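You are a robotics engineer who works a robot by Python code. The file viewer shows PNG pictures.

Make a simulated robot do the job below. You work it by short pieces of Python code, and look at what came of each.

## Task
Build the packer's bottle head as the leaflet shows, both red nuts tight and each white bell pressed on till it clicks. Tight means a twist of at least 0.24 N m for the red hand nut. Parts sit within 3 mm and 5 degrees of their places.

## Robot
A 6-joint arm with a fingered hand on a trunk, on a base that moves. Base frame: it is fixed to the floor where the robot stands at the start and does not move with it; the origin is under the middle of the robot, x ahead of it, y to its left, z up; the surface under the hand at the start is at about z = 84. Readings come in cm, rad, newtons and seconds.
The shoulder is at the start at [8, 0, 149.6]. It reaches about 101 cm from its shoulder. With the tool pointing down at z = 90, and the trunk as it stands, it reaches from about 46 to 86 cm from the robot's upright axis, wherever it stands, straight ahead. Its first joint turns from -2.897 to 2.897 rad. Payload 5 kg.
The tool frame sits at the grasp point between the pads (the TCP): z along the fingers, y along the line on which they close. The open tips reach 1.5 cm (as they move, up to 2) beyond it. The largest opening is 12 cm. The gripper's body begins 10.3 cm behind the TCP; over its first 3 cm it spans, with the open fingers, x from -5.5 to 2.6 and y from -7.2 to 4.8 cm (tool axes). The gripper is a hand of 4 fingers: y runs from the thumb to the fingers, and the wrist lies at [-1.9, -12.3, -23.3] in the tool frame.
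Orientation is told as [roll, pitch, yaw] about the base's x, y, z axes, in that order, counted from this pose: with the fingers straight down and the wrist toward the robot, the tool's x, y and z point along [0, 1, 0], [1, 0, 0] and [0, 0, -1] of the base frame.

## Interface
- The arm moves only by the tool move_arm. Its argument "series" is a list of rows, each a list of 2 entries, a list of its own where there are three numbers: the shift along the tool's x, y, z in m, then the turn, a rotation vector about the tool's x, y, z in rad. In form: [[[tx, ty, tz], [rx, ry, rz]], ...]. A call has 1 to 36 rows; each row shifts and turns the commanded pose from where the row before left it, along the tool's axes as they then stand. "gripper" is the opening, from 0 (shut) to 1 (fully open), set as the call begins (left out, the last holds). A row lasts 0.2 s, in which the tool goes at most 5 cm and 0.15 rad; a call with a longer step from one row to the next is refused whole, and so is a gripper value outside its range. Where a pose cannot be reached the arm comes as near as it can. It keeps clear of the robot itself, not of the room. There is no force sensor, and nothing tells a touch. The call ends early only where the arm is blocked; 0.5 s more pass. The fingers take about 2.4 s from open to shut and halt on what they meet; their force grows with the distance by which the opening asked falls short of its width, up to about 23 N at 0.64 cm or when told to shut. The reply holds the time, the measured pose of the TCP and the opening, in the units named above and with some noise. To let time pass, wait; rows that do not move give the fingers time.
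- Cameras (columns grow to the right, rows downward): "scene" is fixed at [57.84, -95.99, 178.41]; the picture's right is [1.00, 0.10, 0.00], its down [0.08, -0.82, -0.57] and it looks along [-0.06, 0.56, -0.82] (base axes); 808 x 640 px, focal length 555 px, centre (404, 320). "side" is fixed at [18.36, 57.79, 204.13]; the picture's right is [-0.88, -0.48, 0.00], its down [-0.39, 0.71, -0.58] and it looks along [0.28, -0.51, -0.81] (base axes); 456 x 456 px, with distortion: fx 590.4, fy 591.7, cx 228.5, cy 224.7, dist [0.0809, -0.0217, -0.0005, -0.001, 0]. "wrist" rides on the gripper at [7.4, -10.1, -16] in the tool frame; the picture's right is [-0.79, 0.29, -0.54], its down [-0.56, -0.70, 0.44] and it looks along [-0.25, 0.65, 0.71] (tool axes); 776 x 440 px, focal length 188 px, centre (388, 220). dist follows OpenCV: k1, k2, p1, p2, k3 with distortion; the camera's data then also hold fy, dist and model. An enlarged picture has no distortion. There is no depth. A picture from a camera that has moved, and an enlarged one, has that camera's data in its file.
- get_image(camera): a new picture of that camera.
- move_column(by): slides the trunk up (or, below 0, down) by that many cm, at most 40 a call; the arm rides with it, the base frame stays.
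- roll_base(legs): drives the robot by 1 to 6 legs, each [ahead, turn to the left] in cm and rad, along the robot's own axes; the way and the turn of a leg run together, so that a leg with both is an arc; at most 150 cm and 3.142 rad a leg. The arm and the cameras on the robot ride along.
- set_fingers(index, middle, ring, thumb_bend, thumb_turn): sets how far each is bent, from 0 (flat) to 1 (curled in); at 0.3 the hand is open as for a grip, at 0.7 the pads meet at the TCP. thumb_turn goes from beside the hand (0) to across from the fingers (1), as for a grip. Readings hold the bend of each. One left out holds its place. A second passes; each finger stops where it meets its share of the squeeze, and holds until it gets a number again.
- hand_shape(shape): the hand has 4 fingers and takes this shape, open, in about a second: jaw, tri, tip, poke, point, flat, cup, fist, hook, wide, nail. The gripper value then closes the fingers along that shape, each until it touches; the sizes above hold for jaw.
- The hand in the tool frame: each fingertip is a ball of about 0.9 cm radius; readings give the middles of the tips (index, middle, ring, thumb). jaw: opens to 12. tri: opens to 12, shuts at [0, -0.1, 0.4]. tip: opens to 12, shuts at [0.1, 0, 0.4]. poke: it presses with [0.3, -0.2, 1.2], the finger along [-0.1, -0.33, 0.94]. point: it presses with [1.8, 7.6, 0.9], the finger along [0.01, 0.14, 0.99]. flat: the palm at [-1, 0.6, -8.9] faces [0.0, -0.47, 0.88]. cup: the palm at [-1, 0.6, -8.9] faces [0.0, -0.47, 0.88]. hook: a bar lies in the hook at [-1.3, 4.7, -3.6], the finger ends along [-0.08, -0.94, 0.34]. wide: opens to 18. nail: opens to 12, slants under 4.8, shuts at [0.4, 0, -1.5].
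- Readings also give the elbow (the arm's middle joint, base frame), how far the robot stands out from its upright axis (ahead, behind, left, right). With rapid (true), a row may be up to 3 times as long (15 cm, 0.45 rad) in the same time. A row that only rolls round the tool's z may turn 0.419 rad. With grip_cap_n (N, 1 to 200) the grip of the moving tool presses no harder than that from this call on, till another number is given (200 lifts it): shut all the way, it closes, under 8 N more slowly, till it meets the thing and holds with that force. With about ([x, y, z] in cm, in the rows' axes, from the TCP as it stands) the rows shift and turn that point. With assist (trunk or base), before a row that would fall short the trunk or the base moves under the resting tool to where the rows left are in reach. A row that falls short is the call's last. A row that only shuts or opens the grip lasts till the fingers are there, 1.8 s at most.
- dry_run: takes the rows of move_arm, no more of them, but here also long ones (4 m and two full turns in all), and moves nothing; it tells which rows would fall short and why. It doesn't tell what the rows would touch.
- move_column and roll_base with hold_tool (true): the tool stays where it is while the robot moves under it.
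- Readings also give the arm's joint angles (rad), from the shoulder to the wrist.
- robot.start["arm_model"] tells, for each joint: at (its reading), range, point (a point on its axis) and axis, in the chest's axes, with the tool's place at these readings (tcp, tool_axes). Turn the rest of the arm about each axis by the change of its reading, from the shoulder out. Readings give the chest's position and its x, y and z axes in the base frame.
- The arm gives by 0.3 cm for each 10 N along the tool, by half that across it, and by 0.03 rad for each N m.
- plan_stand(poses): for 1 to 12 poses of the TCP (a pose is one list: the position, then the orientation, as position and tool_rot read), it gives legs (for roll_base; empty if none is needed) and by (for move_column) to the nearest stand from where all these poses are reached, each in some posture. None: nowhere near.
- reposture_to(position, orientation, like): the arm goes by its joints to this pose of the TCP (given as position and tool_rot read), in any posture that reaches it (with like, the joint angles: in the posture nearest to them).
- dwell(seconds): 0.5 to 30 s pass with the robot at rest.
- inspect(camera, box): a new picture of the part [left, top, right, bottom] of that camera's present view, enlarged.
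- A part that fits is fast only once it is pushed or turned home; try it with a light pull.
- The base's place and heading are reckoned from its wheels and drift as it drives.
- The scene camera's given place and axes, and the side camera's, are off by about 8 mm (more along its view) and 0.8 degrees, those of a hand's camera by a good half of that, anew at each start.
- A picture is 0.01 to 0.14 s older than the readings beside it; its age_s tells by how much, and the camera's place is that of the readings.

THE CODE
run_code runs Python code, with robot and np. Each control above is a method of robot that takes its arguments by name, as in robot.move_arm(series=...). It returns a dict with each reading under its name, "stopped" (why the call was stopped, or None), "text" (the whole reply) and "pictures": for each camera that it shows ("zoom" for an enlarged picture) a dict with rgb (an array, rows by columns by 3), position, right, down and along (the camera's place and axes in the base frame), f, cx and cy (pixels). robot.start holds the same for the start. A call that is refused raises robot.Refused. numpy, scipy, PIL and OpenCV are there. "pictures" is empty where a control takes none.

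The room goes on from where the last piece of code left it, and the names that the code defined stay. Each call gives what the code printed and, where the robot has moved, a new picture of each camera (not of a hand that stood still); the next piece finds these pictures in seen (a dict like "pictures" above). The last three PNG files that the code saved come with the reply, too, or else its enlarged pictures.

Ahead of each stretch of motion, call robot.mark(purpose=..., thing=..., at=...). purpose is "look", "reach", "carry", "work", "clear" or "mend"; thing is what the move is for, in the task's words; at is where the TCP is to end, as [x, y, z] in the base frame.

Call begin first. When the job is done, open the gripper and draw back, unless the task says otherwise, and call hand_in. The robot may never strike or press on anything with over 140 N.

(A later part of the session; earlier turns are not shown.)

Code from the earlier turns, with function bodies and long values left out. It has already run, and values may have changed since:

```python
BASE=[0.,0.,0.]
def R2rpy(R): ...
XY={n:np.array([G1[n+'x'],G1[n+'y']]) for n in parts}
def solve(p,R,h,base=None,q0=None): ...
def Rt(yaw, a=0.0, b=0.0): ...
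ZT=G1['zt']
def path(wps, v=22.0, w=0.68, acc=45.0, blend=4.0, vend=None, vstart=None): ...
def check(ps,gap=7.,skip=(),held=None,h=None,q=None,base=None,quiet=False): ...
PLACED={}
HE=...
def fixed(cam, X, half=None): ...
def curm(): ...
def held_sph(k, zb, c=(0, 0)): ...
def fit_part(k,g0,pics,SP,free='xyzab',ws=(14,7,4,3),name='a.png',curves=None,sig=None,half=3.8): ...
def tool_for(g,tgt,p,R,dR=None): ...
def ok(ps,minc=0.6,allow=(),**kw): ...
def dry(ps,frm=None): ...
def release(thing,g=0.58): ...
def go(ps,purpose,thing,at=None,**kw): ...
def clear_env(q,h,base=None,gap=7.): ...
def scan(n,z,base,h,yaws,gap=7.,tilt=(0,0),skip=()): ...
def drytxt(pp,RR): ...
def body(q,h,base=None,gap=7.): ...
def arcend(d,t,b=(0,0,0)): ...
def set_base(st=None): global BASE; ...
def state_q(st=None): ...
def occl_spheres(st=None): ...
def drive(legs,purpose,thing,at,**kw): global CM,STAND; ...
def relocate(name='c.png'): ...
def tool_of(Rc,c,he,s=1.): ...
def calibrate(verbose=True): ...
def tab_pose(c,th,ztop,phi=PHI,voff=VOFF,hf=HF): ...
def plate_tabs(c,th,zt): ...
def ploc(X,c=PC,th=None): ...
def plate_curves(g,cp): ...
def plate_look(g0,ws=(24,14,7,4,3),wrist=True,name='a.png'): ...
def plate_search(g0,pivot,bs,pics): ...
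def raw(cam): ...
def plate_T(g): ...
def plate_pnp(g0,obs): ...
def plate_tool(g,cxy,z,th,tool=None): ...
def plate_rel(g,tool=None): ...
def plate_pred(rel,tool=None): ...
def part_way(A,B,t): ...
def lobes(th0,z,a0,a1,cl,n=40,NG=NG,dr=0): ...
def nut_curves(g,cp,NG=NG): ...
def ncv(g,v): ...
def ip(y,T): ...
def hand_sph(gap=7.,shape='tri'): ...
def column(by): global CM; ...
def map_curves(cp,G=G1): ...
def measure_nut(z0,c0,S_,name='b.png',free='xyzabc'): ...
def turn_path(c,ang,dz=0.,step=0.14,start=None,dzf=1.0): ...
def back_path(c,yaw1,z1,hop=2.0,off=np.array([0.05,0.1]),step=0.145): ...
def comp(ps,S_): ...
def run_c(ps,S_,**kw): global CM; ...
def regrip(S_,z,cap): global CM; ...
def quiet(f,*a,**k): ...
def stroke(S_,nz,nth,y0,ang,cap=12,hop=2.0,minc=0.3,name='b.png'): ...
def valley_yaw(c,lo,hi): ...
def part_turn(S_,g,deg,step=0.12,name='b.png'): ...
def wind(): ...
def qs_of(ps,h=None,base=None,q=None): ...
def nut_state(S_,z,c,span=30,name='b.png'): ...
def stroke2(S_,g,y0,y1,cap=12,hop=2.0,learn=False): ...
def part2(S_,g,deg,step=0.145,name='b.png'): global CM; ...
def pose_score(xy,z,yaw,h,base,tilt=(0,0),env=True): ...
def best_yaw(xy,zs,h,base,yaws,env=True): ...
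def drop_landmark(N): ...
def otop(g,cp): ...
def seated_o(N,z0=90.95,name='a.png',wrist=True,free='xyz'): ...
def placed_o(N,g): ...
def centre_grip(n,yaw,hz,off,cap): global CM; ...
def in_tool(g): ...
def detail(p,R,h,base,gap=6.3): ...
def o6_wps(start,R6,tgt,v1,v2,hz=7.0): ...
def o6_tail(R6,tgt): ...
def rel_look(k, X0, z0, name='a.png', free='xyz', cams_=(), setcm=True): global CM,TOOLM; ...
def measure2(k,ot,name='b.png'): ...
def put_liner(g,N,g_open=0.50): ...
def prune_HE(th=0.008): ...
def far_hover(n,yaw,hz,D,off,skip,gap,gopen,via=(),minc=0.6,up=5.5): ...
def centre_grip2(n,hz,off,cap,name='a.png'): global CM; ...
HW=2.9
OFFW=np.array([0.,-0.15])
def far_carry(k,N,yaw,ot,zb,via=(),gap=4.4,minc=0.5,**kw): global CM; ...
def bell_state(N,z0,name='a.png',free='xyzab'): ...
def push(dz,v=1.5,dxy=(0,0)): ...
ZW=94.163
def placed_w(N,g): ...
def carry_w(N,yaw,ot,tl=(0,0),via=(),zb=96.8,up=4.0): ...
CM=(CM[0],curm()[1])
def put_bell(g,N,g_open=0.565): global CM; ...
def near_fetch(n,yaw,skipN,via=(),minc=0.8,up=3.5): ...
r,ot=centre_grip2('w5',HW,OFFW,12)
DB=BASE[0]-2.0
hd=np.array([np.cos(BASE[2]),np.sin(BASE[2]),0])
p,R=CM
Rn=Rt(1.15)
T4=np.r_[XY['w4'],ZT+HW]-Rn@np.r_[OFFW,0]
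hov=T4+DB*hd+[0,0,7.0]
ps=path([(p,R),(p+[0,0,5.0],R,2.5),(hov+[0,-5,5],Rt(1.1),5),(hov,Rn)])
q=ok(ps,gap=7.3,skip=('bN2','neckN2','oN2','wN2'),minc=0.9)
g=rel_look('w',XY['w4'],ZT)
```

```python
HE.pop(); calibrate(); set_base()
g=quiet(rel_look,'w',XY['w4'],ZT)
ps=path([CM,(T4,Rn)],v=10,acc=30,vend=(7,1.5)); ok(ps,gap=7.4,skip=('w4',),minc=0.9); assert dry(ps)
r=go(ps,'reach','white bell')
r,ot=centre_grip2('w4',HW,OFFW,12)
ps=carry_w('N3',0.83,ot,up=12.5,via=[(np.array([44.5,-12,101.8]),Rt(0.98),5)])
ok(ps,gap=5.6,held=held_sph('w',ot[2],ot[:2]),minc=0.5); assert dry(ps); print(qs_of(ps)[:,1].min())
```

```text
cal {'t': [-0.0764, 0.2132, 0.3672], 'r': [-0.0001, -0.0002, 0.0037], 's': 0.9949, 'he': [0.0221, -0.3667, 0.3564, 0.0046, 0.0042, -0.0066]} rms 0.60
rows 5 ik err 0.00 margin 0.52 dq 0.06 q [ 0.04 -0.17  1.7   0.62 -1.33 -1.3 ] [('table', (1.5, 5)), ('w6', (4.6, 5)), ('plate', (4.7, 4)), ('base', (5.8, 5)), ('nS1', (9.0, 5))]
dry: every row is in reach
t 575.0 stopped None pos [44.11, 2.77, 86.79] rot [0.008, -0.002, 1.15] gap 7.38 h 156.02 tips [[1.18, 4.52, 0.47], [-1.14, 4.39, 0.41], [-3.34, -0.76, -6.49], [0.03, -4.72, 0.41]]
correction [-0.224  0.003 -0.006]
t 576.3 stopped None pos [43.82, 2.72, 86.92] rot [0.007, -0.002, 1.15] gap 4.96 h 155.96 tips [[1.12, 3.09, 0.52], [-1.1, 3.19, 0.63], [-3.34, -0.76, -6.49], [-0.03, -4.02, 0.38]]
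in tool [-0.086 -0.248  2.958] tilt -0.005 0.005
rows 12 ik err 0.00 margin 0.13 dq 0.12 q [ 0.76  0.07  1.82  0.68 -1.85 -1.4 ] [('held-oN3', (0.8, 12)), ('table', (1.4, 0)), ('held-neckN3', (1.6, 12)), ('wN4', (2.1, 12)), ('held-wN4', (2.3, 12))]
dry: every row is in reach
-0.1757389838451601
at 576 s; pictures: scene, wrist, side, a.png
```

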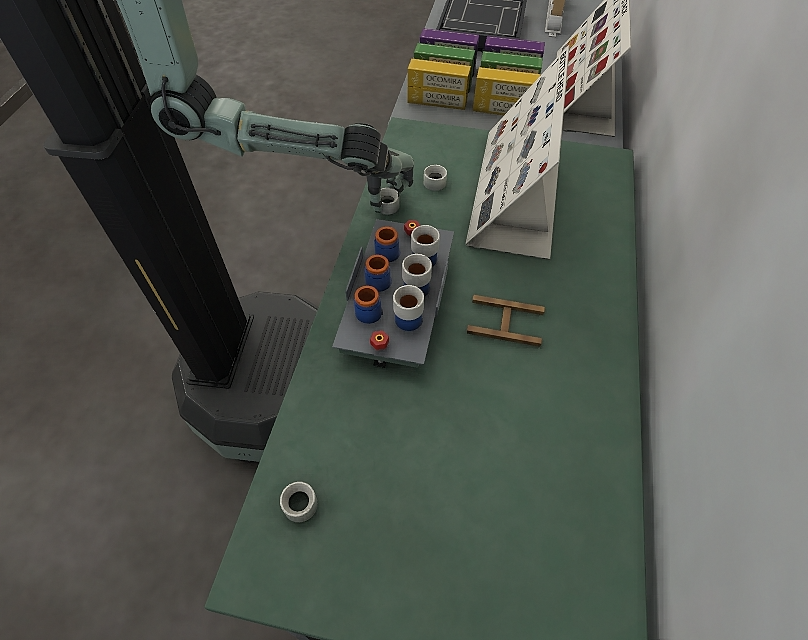

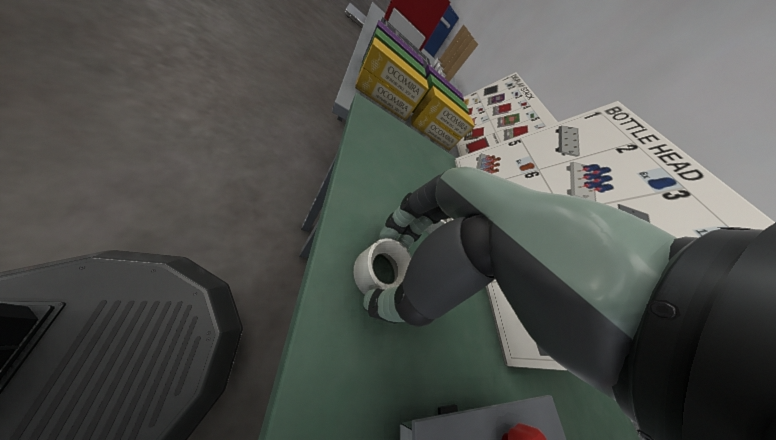

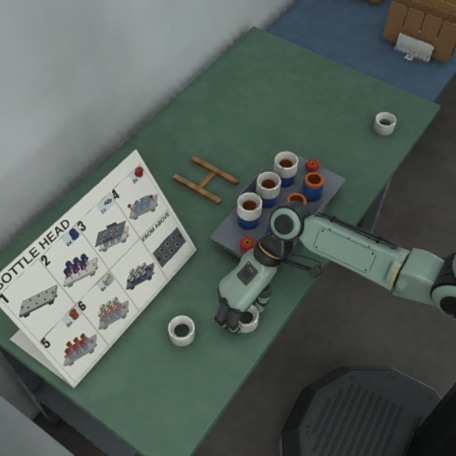

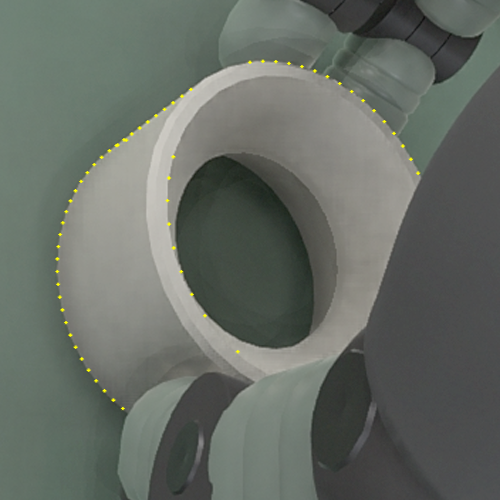

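```python
r=go(ps,'carry','white bell',at=np.r_[XY['N3'],97.0],gripper=0.0,grip_cap_n=200)
g=measure2('w',ot); set_base(); print(XY['N3'],PLACED['oN3'])
b=tool_for(g,np.r_[XY['N3'],ZW],*TOOLM); check([b],gap=6.9,skip=('bN3','neckN3','oN3'))
```

```text
t 579.2 stopped None pos [45.32, -25.21, 99.19] rot [0.002, -0.001, 0.827] gap 4.5 h 155.96 tips [[1.11, 2.9, 0.48], [-1.14, 3.03, 0.42], [-3.27, -0.59, -7.86], [0.11, -3.81, 0.45]]
wrist fit 275 inliers 237 median 0.18 corr [ 0.232  0.01   0.1   -0.005  0.003  0.002] sd [0.012 0.009 0.005]
cal {'t': [0.1454, 0.2514, 0.374], 'r': [0.0002, 0.0, 0.0088], 's': 0.9949, 'he': [0.0221, -0.3666, 0.3564, 0.0046, 0.0042, -0.0067]} rms 0.60
tool [ 45.537 -24.992  99.574] [ 0.001 -0.002  0.831] cmd-tool [-0.043 -0.249  0.184] [-0.002  0.001 -0.001]
fit {'x': 45.362, 'y': -25.228, 'z': 96.769, 'a': -0.006, 'b': 0.007} n [67, 73, 61] inl 181 med 0.24 sd [0.004 0.004 0.004 0.002 0.002]
in tool [-0.031 -0.296  2.805]
[ 45.39  -25.482] ('o', array([ 45.411, -25.393]), 90.98)
rows 0 ik err 0.00 margin 0.23 dq 0.00 q [ 0.77  0.06  1.75  0.67 -1.78 -1.46] [('oN1', (0.9, 0)), ('neckN1', (1.2, 0)), ('wN2', (1.4, 0)), ('wN4', (1.5, 0)), ('bN1', (1.9, 0))]
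at 579 s; pictures: scene, wrist, side, b.png
```

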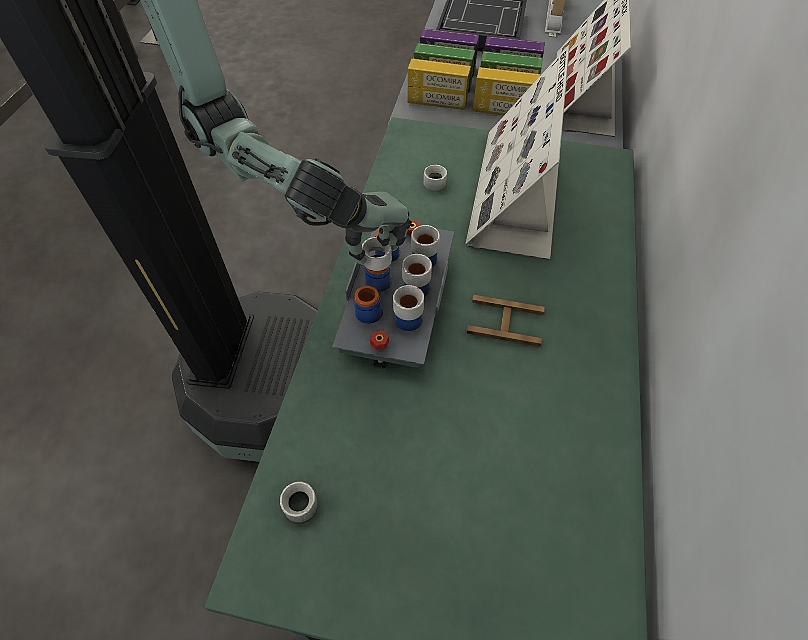

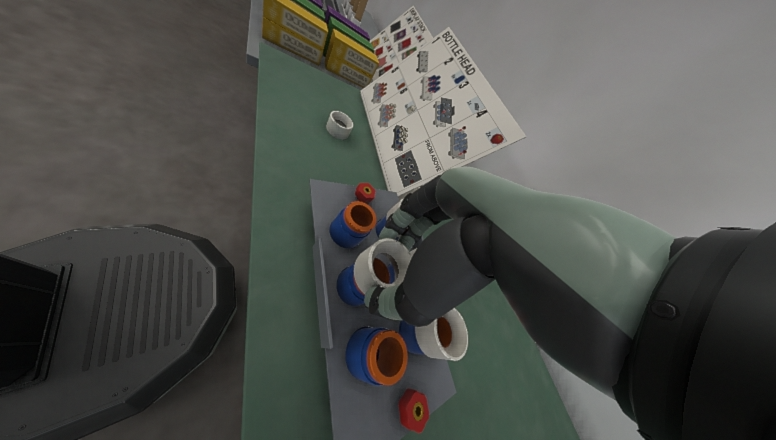

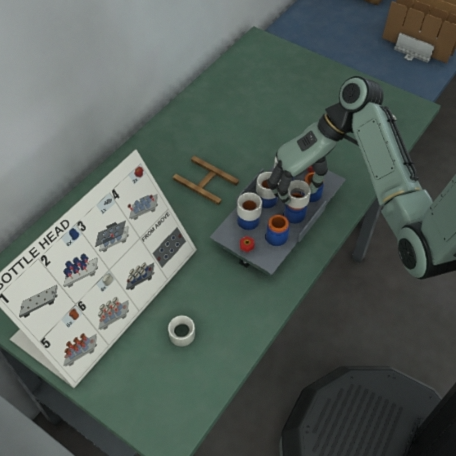

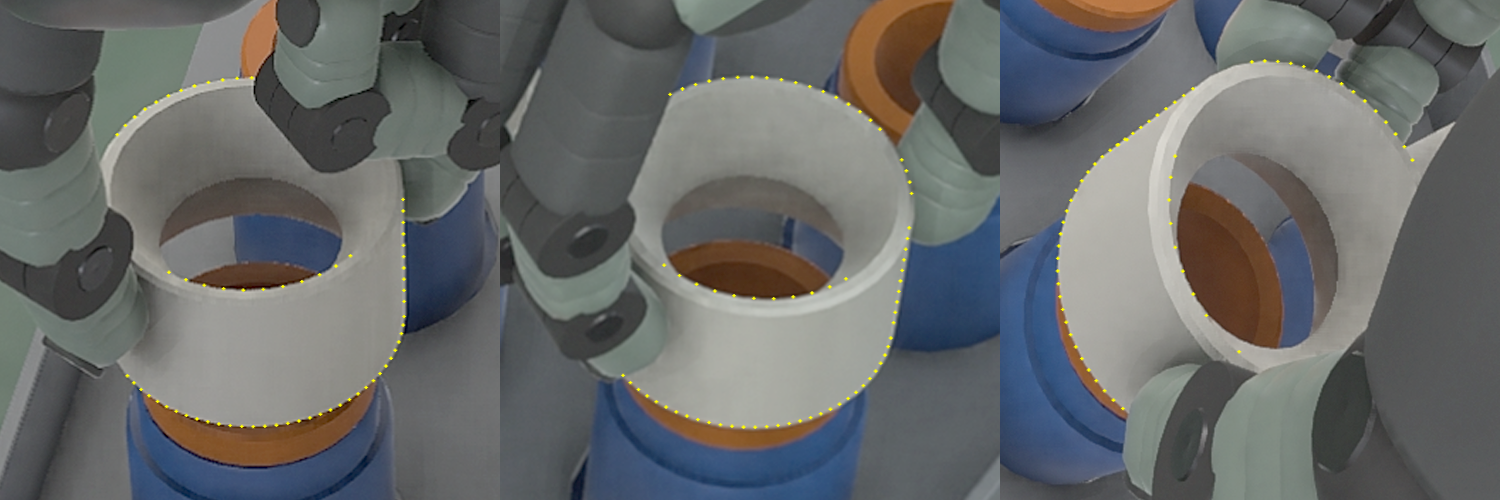

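```python
g=put_bell(g,'N3',g_open=0.555)
ps=near_fetch('w6',0.85,'N3',via=[(np.array([50,-6,101.5]),Rt(0.84),6)],minc=0.6)
```

```text
t 580.4 stopped None pos [45.2, -25.51, 97.11] rot [-0.002, -0.008, 0.829] gap 4.46 h 155.96 tips [[1.11, 2.9, 0.48], [-1.14, 3.03, 0.42], [-3.24, -0.57, -7.84], [-0.07, -3.73, 0.44]]
bell N3 off [ 0.033 -0.027] bottom 94.608 tilt -0.002 0.003 | cmd-tool [ 0.016  0.014 -0.065] [ 0.004 -0.    -0.   ] in tool [-0.083 -0.289  2.813]
t 581.3 stopped None pos [45.28, -25.39, 96.53] rot [-0.006, -0.009, 0.828] gap 4.44 h 156.04 tips [[1.11, 2.9, 0.48], [-1.14, 3.03, 0.42], [-3.24, -0.57, -7.84], [-0.01, -3.62, 0.41]]
bell N3 off [-0.001 -0.001] bottom 94.170 tilt -0.000 0.004 | cmd-tool [ 0.039  0.017 -0.708] [ 0.005  0.004 -0.001] in tool [-0.044 -0.28   2.73 ]
t 582.0 stopped None pos [45.31, -25.47, 96.63] rot [0.0, -0.006, 0.832] gap 4.44 h 155.99 tips [[1.11, 2.9, 0.48], [-1.14, 3.03, 0.42], [-3.24, -0.57, -7.84], [-0.01, -3.62, 0.41]]
bell N3 off [-0.002 -0.002] bottom 94.173 tilt 0.000 0.005 | cmd-tool [0.04  0.018 0.183] [ 0.004 -0.002 -0.002] in tool [-0.057 -0.27   2.826]
t 583.5 stopped None pos [45.42, -25.59, 97.06] rot [-0.002, -0.008, 0.829] gap 6.69 h 155.86 tips [[1.1, 4.24, 0.49], [-1.11, 4.33, 0.46], [-3.22, -0.81, -6.67], [0.04, -4.38, 0.43]]
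bell N3 off [-0.002  0.001] bottom 94.171 tilt 0.000 0.004 | cmd-tool [ 0.014  0.141 -0.181] [ 0.004  0.    -0.   ] in tool [ 0.053 -0.202  3.191]
rows 14 ik err 0.00 margin 0.12 dq 0.13 q [-0.25  0.03  1.51  0.42 -1.02 -0.73] [('oN1', (1.0, 0)), ('neckN1', (1.4, 0)), ('wN2', (1.4, 0)), ('wN4', (1.5, 0)), ('table', (1.5, 14))]
dry: every row is in reach
q2 min -0.06545968007981774
at 584 s; pictures: scene, wrist, side, c.png, b.png, a.png
```

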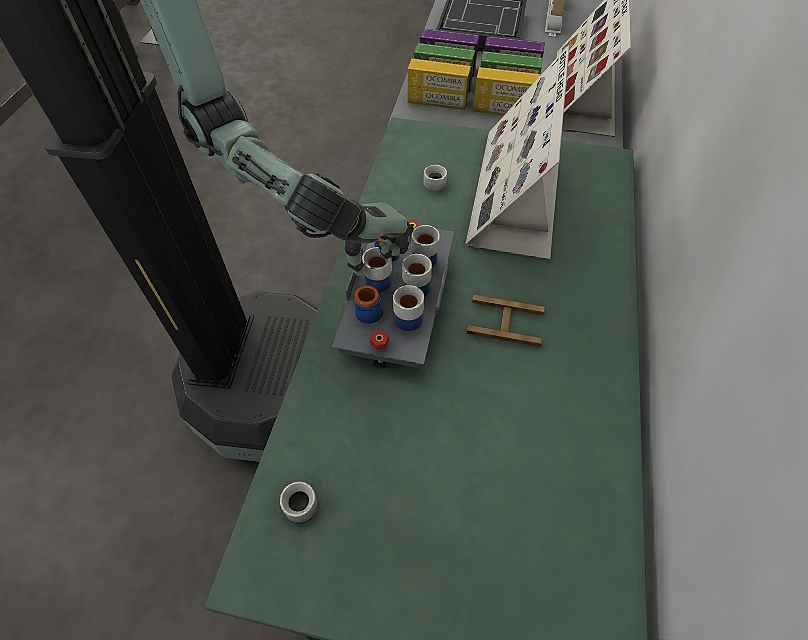

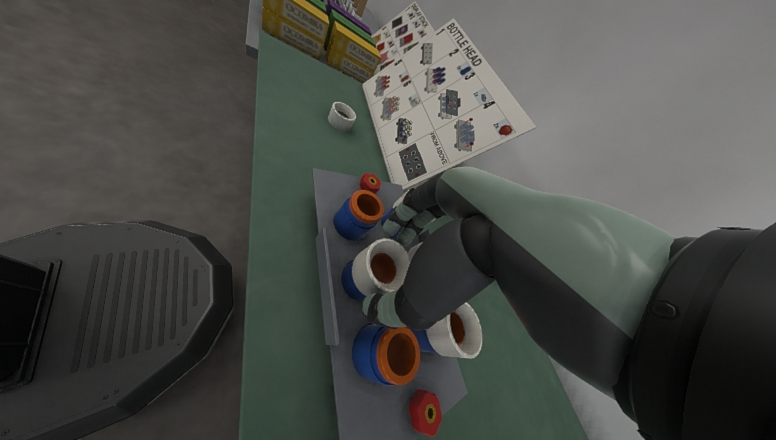

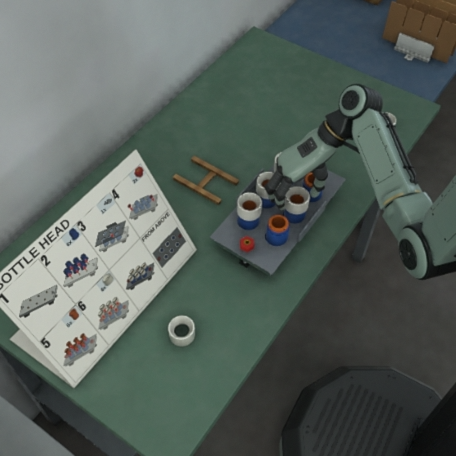

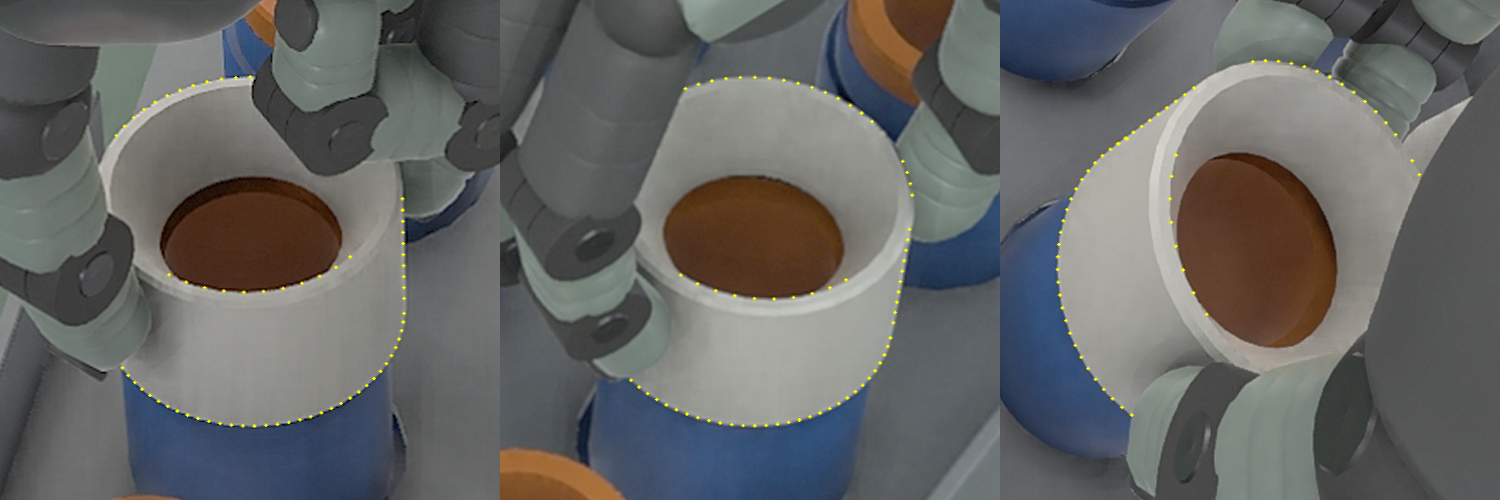

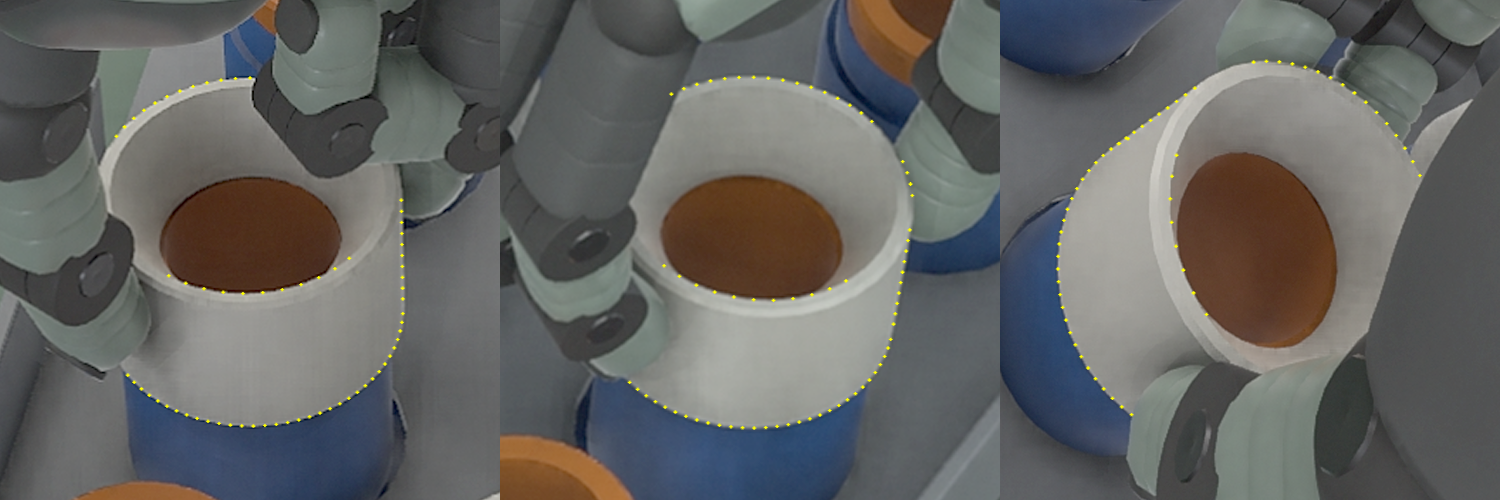

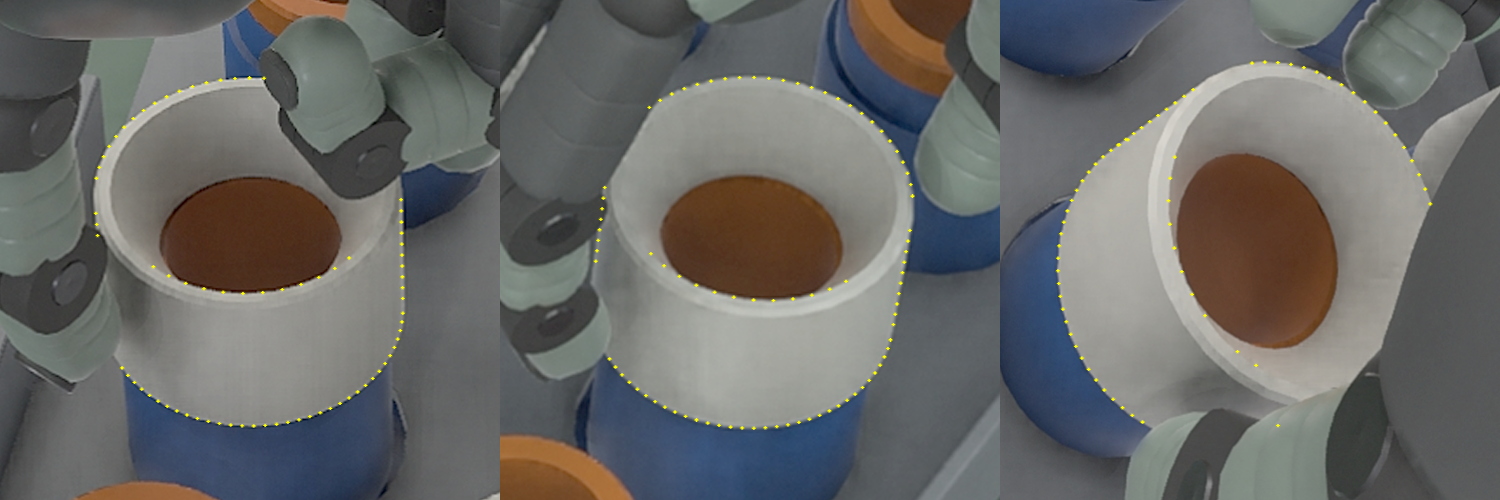

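```python
r=go(ps,'reach','white bell',gripper=0.615)
r,ot=centre_grip2('w6',HW,OFFW,12)
assert abs(ot[2]-HW)<0.25
for yy in (0.8,0.88,0.95):
    print(yy,end=' '); check([(np.r_[XY['N1'],ZW]-Rt(yy)@ot,Rt(yy))],gap=6.8,skip=('bN1','neckN1','oN1'),q=solve(np.r_[XY['N1'],97],Rt(yy),156.1)[0])
ps=carry_w('N1',0.87,ot,up=11)
ok(ps,gap=5.6,held=held_sph('w',ot[2],ot[:2]),minc=0.5); assert dry(ps)
r=go(ps,'carry','white bell',at=np.r_[XY['N1'],97.0],gripper=0.0,grip_cap_n=200)
g=measure2('w',ot); print(XY['N1'],PLACED['oN1'])
```

```text
t 586.8 stopped None pos [54.53, 12.08, 86.93] rot [0.003, 0.006, 0.852] gap 7.23 h 155.86 tips [[1.1, 4.65, 0.55], [-1.11, 4.55, 0.46], [-3.27, -0.91, -6.58], [0.0, -4.75, 0.28]]
correction [ 0.271  0.173 -0.024]
t 588.1 stopped None pos [54.64, 12.26, 86.87] rot [0.001, 0.006, 0.852] gap 5.05 h 155.86 tips [[1.12, 3.01, 0.56], [-1.1, 3.3, 0.46], [-3.27, -0.91, -6.58], [-0.03, -3.87, 0.42]]
in tool [-0.079 -0.225  2.951] tilt -0.004 0.006
0.8 rows 0 ik err 0.00 margin 0.33 dq 0.00 q [ 0.59 -0.06  1.89  0.64 -1.68 -1.28] [('wN3', (1.3, 0)), ('wN2', (1.5, 0)), ('oN3', (2.1, 0)), ('oN2', (2.2, 0)), ('neckN2', (2.3, 0))]
0.88 rows 0 ik err 0.00 margin 0.28 dq 0.00 q [ 0.59 -0.04  1.87  0.65 -1.73 -1.34] [('wN3', (1.0, 0)), ('oN3', (1.8, 0)), ('wN2', (1.9, 0)), ('neckN3', (2.1, 0)), ('oN2', (2.5, 0))]
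0.95 rows 0 ik err 0.00 margin 0.24 dq 0.00 q [ 0.59 -0.02  1.84  0.66 -1.76 -1.4 ] [('wN3', (0.7, 0)), ('oN3', (1.6, 0)), ('neckN3', (1.9, 0)), ('wN2', (2.2, 0)), ('bN3', (2.4, 0))]
rows 12 ik err 0.00 margin 0.22 dq 0.12 q [ 0.59 -0.03  1.94  0.66 -1.78 -1.29] [('held-oN1', (0.8, 12)), ('table', (1.5, 0)), ('held-neckN1', (1.6, 12)), ('wN3', (2.1, 12)), ('held-wN2', (2.3, 11))]
dry: every row is in reach
t 591.0 stopped None pos [46.62, -17.38, 99.25] rot [0.006, -0.001, 0.863] gap 4.54 h 155.86 tips [[1.03, 3.04, 0.52], [-1.27, 3.25, 0.45], [-3.39, -0.48, -7.8], [-0.05, -3.46, 0.3]]
wrist fit 126 inliers 84 median 0.46 corr [ 0.054 -0.3   -0.038  0.009  0.01  -0.   ] sd [0.02  0.046 0.023]
cal {'t': [0.0793, 0.2784, 0.3744], 'r': [0.0002, 0.0007, 0.0052], 's': 0.9949, 'he': [0.0227, -0.3666, 0.3565, 0.0046, 0.0042, -0.0067]} rms 0.64
tool [ 46.716 -17.116  99.621] [0.007 0.008 0.864] cmd-tool [-0.35  -0.236  0.13 ] [ 0.001 -0.011  0.006]
fit {'x': 46.777, 'y': -17.347, 'z': 96.684, 'a': -0.001, 'b': 0.012} n [66, 70, 42] inl 130 med 0.32 sd [0.006 0.006 0.004 0.002 0.003]
in tool [-0.218 -0.112  2.936]
[ 46.281 -17.575] ('o', array([ 46.3 , -17.56]), 90.98)
at 591 s; pictures: scene, wrist, side, a.png, b.png
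```

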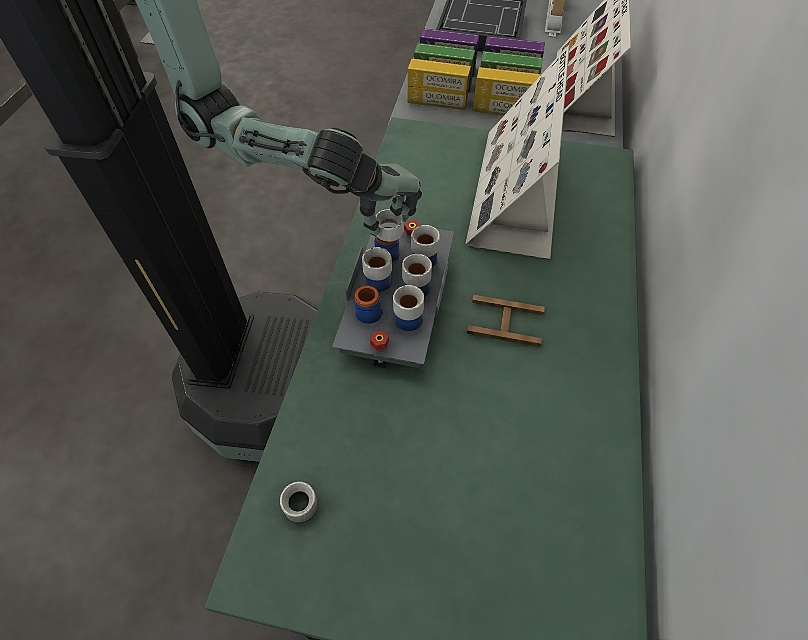

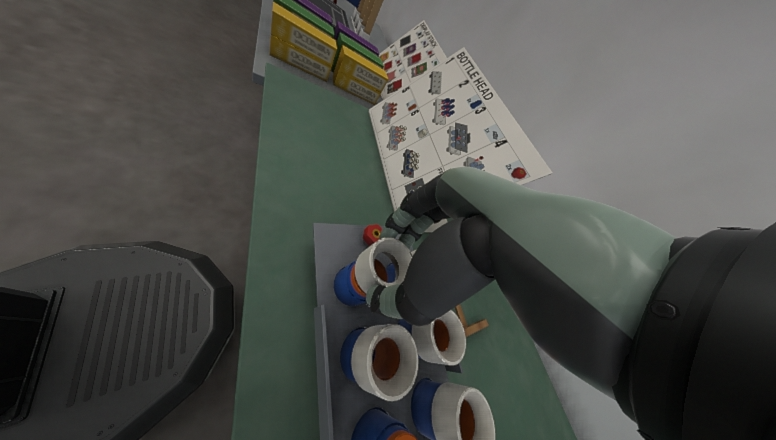

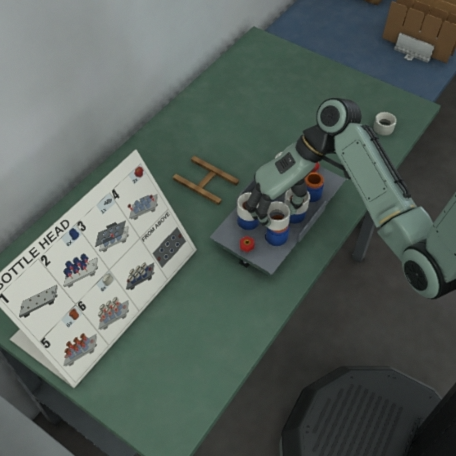

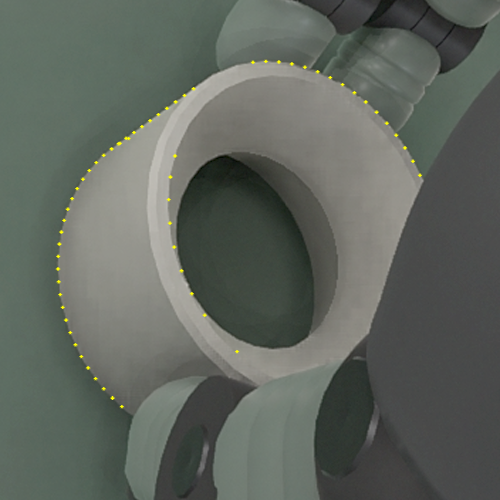

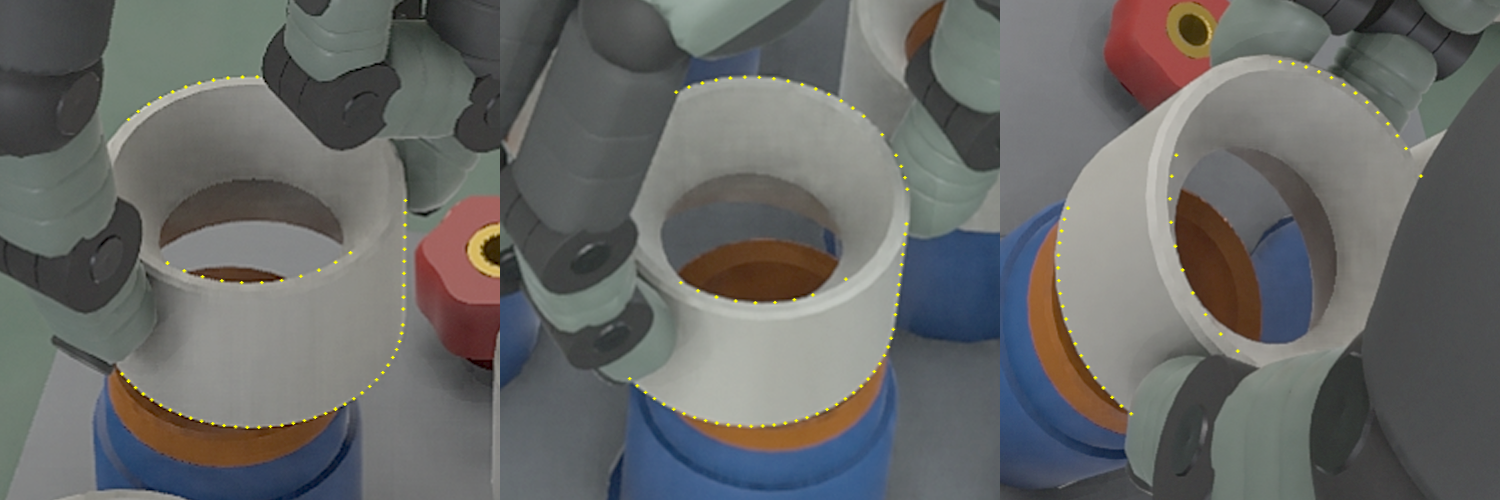

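```python
HE.pop(); calibrate(); set_base()
def bell_fixed(X,z0,name,free='xyzab'):
    pics=[fixed(c,np.r_[X,z0+1.8]) for c in ('scene','side')]
    return fit_part('w',dict(x=X[0],y=X[1],z=z0,a=0,b=0),pics,occl_spheres(),name=name,free=free,ws=(12,7,4,3))
g=bell_fixed([g['x'],g['y']],g['z'],'b.png'); CM=TOOLM=curm(); print(in_tool(g),R2rpy(CM[1]))
bell_state0=bell_state
def bell_state_f(N,z0,name='a.png',free='xyzab'):
    global TOOLM
    cm=CM; g=quiet(bell_fixed,XY[N],z0,name); TOOLM=curm(); p,R=TOOLM
    print('bell',N,'off',np.round([g['x']-XY[N][0],g['y']-XY[N][1]],3),'bottom %.3f'%g['z'],'tilt %.3f %.3f'%(g['a'],g['b']),'| cmd-tool',cm[0]-p,'in tool',R.T@(np.array([g['x'],g['y'],g['z']])-p)); return g
```

```text
cal {'t': [0.0804, 0.256, 0.3677], 'r': [0.0004, 0.0004, 0.0053], 's': 0.9949, 'he': [0.0222, -0.3668, 0.3564, 0.0046, 0.0042, -0.0067]} rms 0.60
fit {'x': 46.792, 'y': -17.345, 'z': 96.687, 'a': 0.002, 'b': 0.002} n [65, 71] inl 121 med 0.21 sd [0.009 0.006 0.004 0.002 0.003]
[-0.049 -0.097  2.985] [ 0.003 -0.005  0.864]
at 591 s; pictures: b.png
```

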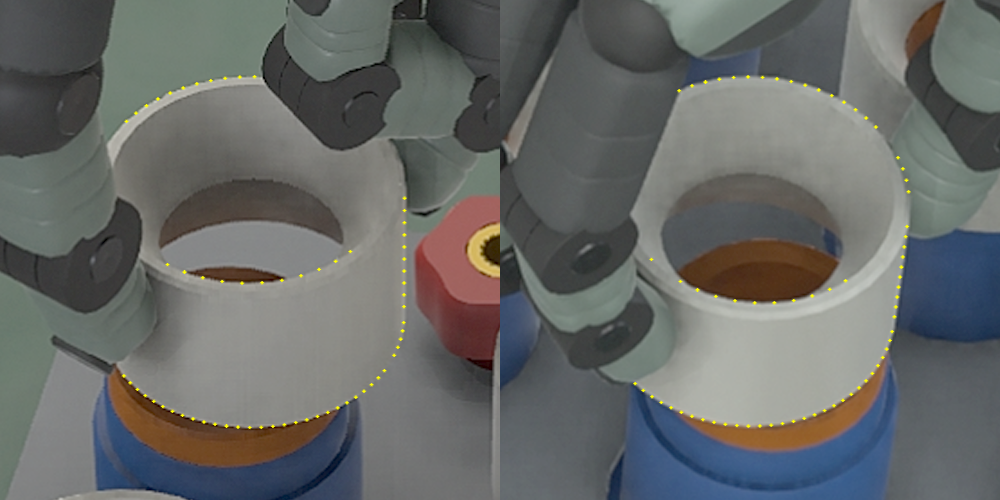

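```python
bell_state=bell_state_f
g=put_bell(g,'N1',g_open=0.555)
for yy in (-1.25,-1.15,-1.05,-0.95):
    print(yy,end=' '); check([(np.r_[XY['N5'],ZW]-Rt(yy)@np.array([0,-0.15,2.85]),Rt(yy))],gap=6.8,skip=('bN5','neckN5','oN5'),q=solve(np.r_[XY['N5'],97],Rt(yy),156.1)[0])
ps=near_fetch('w1',-1.2,'N1',via=[(np.array([47.5,-33,103.]),Rt(0.0),8),(np.array([42,-55,101.]),Rt(-0.75),8)],minc=0.6)
```

```text
t 592.5 stopped None pos [45.83, -17.67, 97.02] rot [-0.005, 0.007, 0.862] gap 4.54 h 155.86 tips [[1.03, 3.04, 0.52], [-1.27, 3.25, 0.45], [-3.39, -0.48, -7.8], [-0.05, -3.46, 0.3]]
bell N1 off [-0.15 -0.05] bottom 94.610 tilt -0.013 -0.004 | cmd-tool [0.224 0.04  0.078] in tool [-0.099 -0.042  2.847]
t 593.3 stopped None pos [46.04, -17.54, 96.55] rot [-0.007, 0.001, 0.861] gap 4.54 h 156.03 tips [[1.03, 3.04, 0.52], [-1.18, 3.24, 0.44], [-3.39, -0.48, -7.8], [-0.21, -3.55, 0.32]]
bell N1 off [-0.035 -0.014] bottom 94.169 tilt -0.003 0.005 | cmd-tool [ 0.075 -0.079 -0.673] in tool [-0.117 -0.14   2.872]
t 594.0 stopped None pos [45.94, -17.61, 96.73] rot [-0.001, 0.003, 0.862] gap 4.47 h 156.05 tips [[1.03, 3.04, 0.52], [-1.22, 3.29, 0.56], [-3.39, -0.48, -7.8], [-0.21, -3.55, 0.32]]
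bell N1 off [-0.036 -0.015] bottom 94.172 tilt -0.002 0.005 | cmd-tool [0.214 0.016 0.067] in tool [-0.164  0.031  3.12 ]
t 595.5 stopped None pos [45.98, -17.54, 96.97] rot [-0.002, 0.004, 0.862] gap 6.7 h 155.98 tips [[1.14, 4.2, 0.51], [-1.12, 4.33, 0.45], [-3.33, -0.86, -6.59], [0.01, -4.38, 0.38]]
bell N1 off [-0.033 -0.014] bottom 94.173 tilt -0.001 0.002 | cmd-tool [0.251 0.037 0.052] in tool [-0.183  0.08   3.134]
-1.25 rows 0 ik err 0.00 margin 0.61 dq 0.00 q [ 0.47 -0.13  1.95 -0.44 -1.35  0.76] [('wN3', (0.3, 0)), ('oN3', (1.2, 0)), ('neckN3', (1.5, 0)), ('bN3', (2.1, 0)), ('wN6', (2.5, 0))]
-1.15 rows 0 ik err 0.00 margin 0.60 dq 0.00 q [ 0.5  -0.14  1.97 -0.38 -1.3   0.64] [('wN3', (0.7, 0)), ('oN3', (1.5, 0)), ('neckN3', (1.8, 0)), ('wN6', (2.1, 0)), ('bN3', (2.3, 0))]
-1.05 rows 0 ik err 0.00 margin 0.58 dq 0.00 q [ 0.53 -0.16  1.98 -0.31 -1.26  0.51] [('wN3', (1.1, 0)), ('wN6', (1.6, 0)), ('oN3', (1.9, 0)), ('neckN3', (2.1, 0)), ('oN6', (2.2, 0))]
-0.95 rows 0 ik err 0.00 margin 0.58 dq 0.00 q [ 0.57 -0.17  1.99 -0.23 -1.22  0.38] [('wN6', (1.1, 0)), ('wN3', (1.5, 0)), ('oN6', (1.8, 0)), ('neckN6', (2.0, 0)), ('oN3', (2.3, 0))]
rows 21 ik err 0.00 margin 0.19 dq 0.19 q [ 1.16  0.54  0.76 -0.03 -0.66  0.04] [('wN3', (1.0, 0)), ('table', (1.5, 21)), ('oN3', (1.8, 0)), ('wN2', (2.0, 0)), ('neckN3', (2.1, 0))]
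dry: every row is in reach
q2 min -0.04410737431854934
at 596 s; pictures: scene, wrist, side, c.png, b.png, a.png
```

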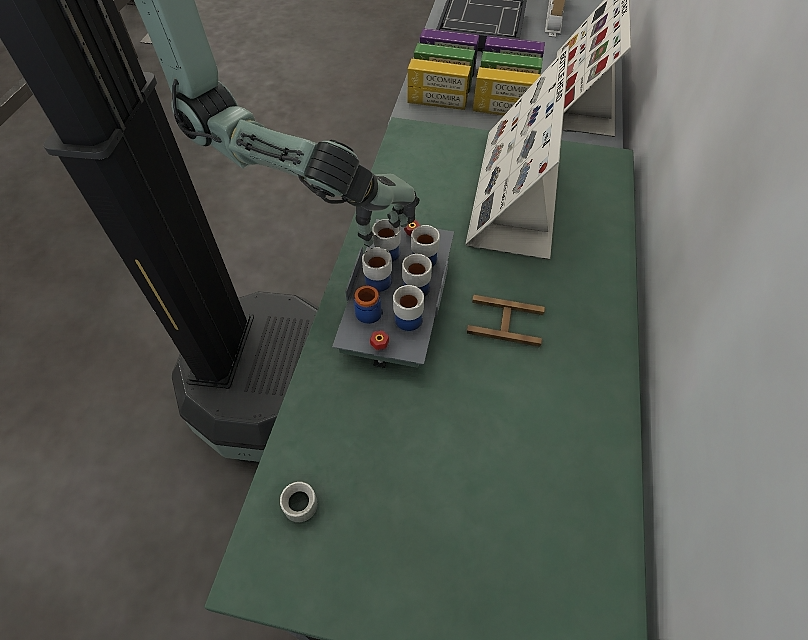

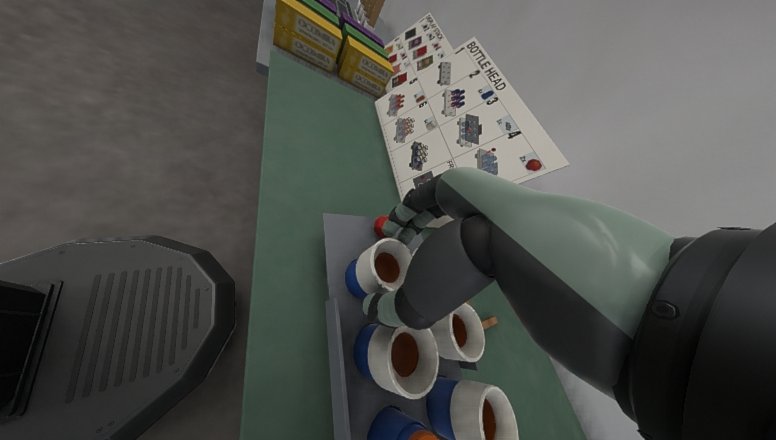

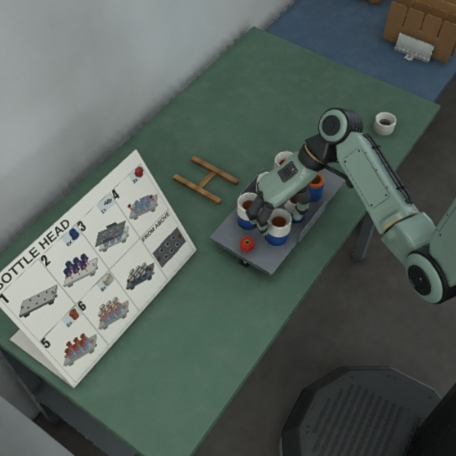

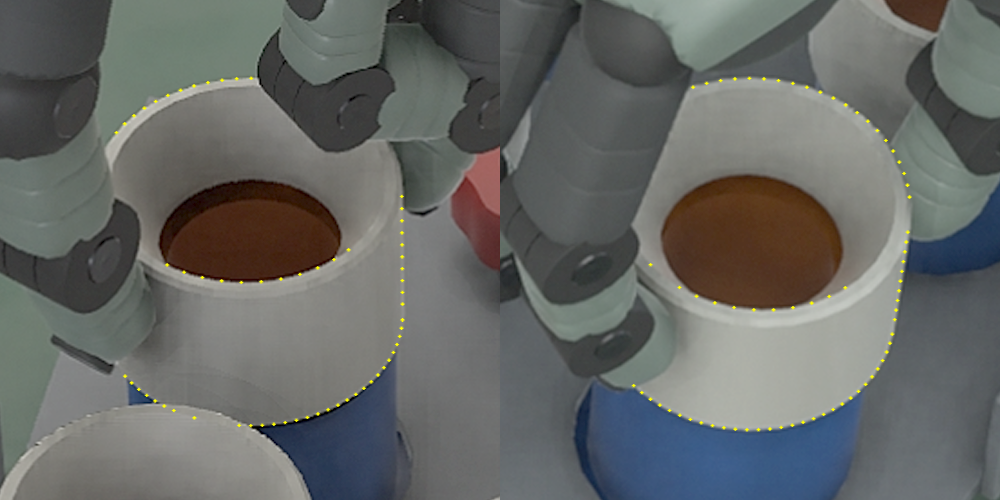

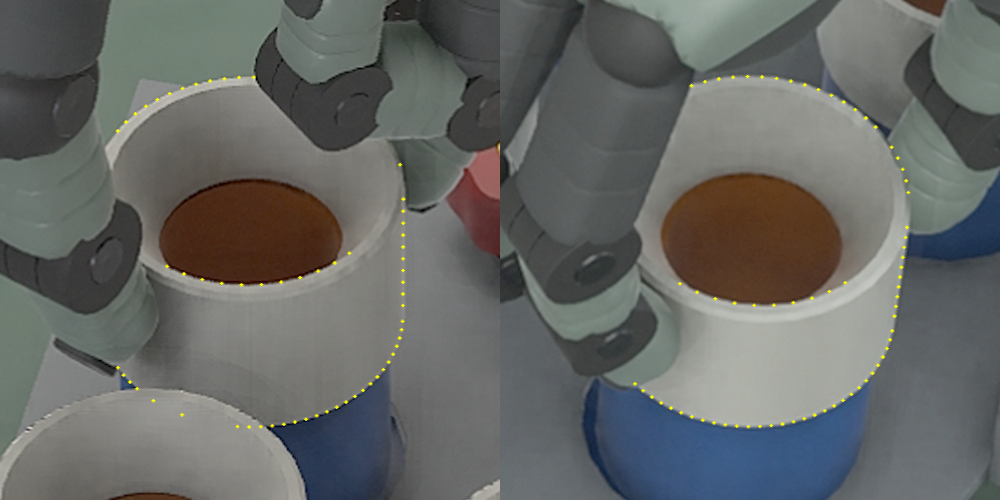

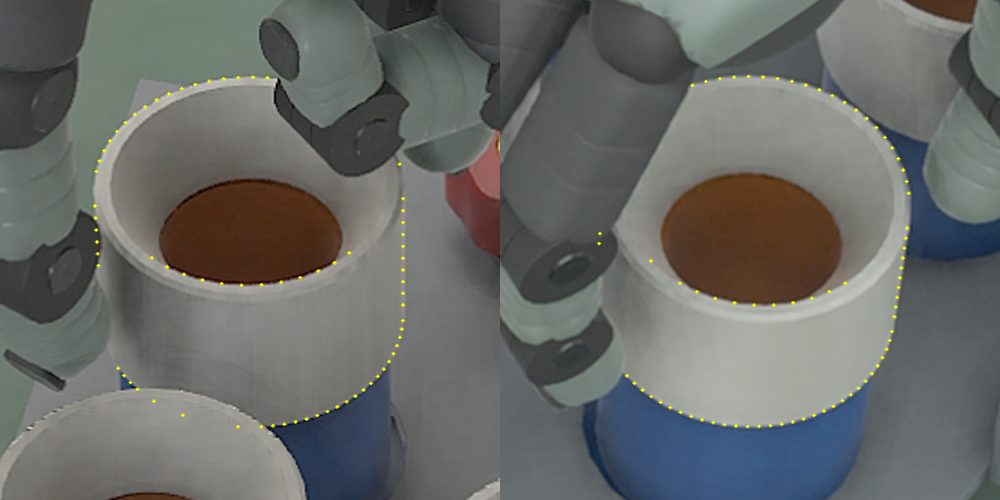

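```python
import inspect as _i
print(len(ps), dry(ps))
r=go(ps,'reach','white bell',gripper=0.615)
r,ot=centre_grip2('w1',HW,OFFW,12)
print(ot, r['opening'] if 'opening' in r else r['text'])
```

```text
dry: every row is in reach
22 True
t 600.1 stopped None pos [37.95, -69.92, 86.56] rot [0.006, 0.007, -1.196] gap 7.31 h 156.08 tips [[1.07, 4.49, 0.48], [-1.08, 4.64, 0.42], [-3.33, -0.86, -6.59], [-0.01, -4.66, 0.39]]
correction [-0.146 -0.436  0.296]
t 601.4 stopped None pos [37.84, -70.31, 86.84] rot [0.005, 0.005, -1.195] gap 5.0 h 156.08 tips [[1.14, 3.2, 0.5], [-1.08, 3.3, 0.49], [-3.33, -0.86, -6.59], [-0.01, -3.84, 0.41]]
in tool [-0.02  -0.087  2.962] tilt 0.0 0.002
[-0.02  -0.087  2.962] t: 601.4
position: [37.84, -70.31, 86.84]
tool_rot: [0.005, 0.005, -1.195]
finger_gap: 5.0
shape: tri
bend: [0.54, 0.54, 0.95, 0.51, 1.0]
fingertips: [[1.14, 3.2, 0.5], [-1.08, 3.3, 0.49], [-3.33, -0.86, -6.59], [-0.01, -3.84, 0.41]]
joint angles: [1.161, 0.565, 0.0, 0.712, -0.01, -0.637, 0.024]
elbow: [19.3, -30.82, 123.51]
joints allow a turn about the tool's z of: [0.698, -0.524]
trunk travel left (down, up): [-84.0, 0.0]
robot x, y, heading: [1.83, -7.2, -0.02]
stands out: [41.8, 29.6, 33.8, 70.3]
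chest position: [1.87, -7.35, 156.08]
chest axes: [[0.9998, -0.0176, 0.0], [0.0176, 0.9998, 0.0002], [0.0, -0.0002, 1.0]]
at 601 s; pictures: scene, wrist, side, a.png
```

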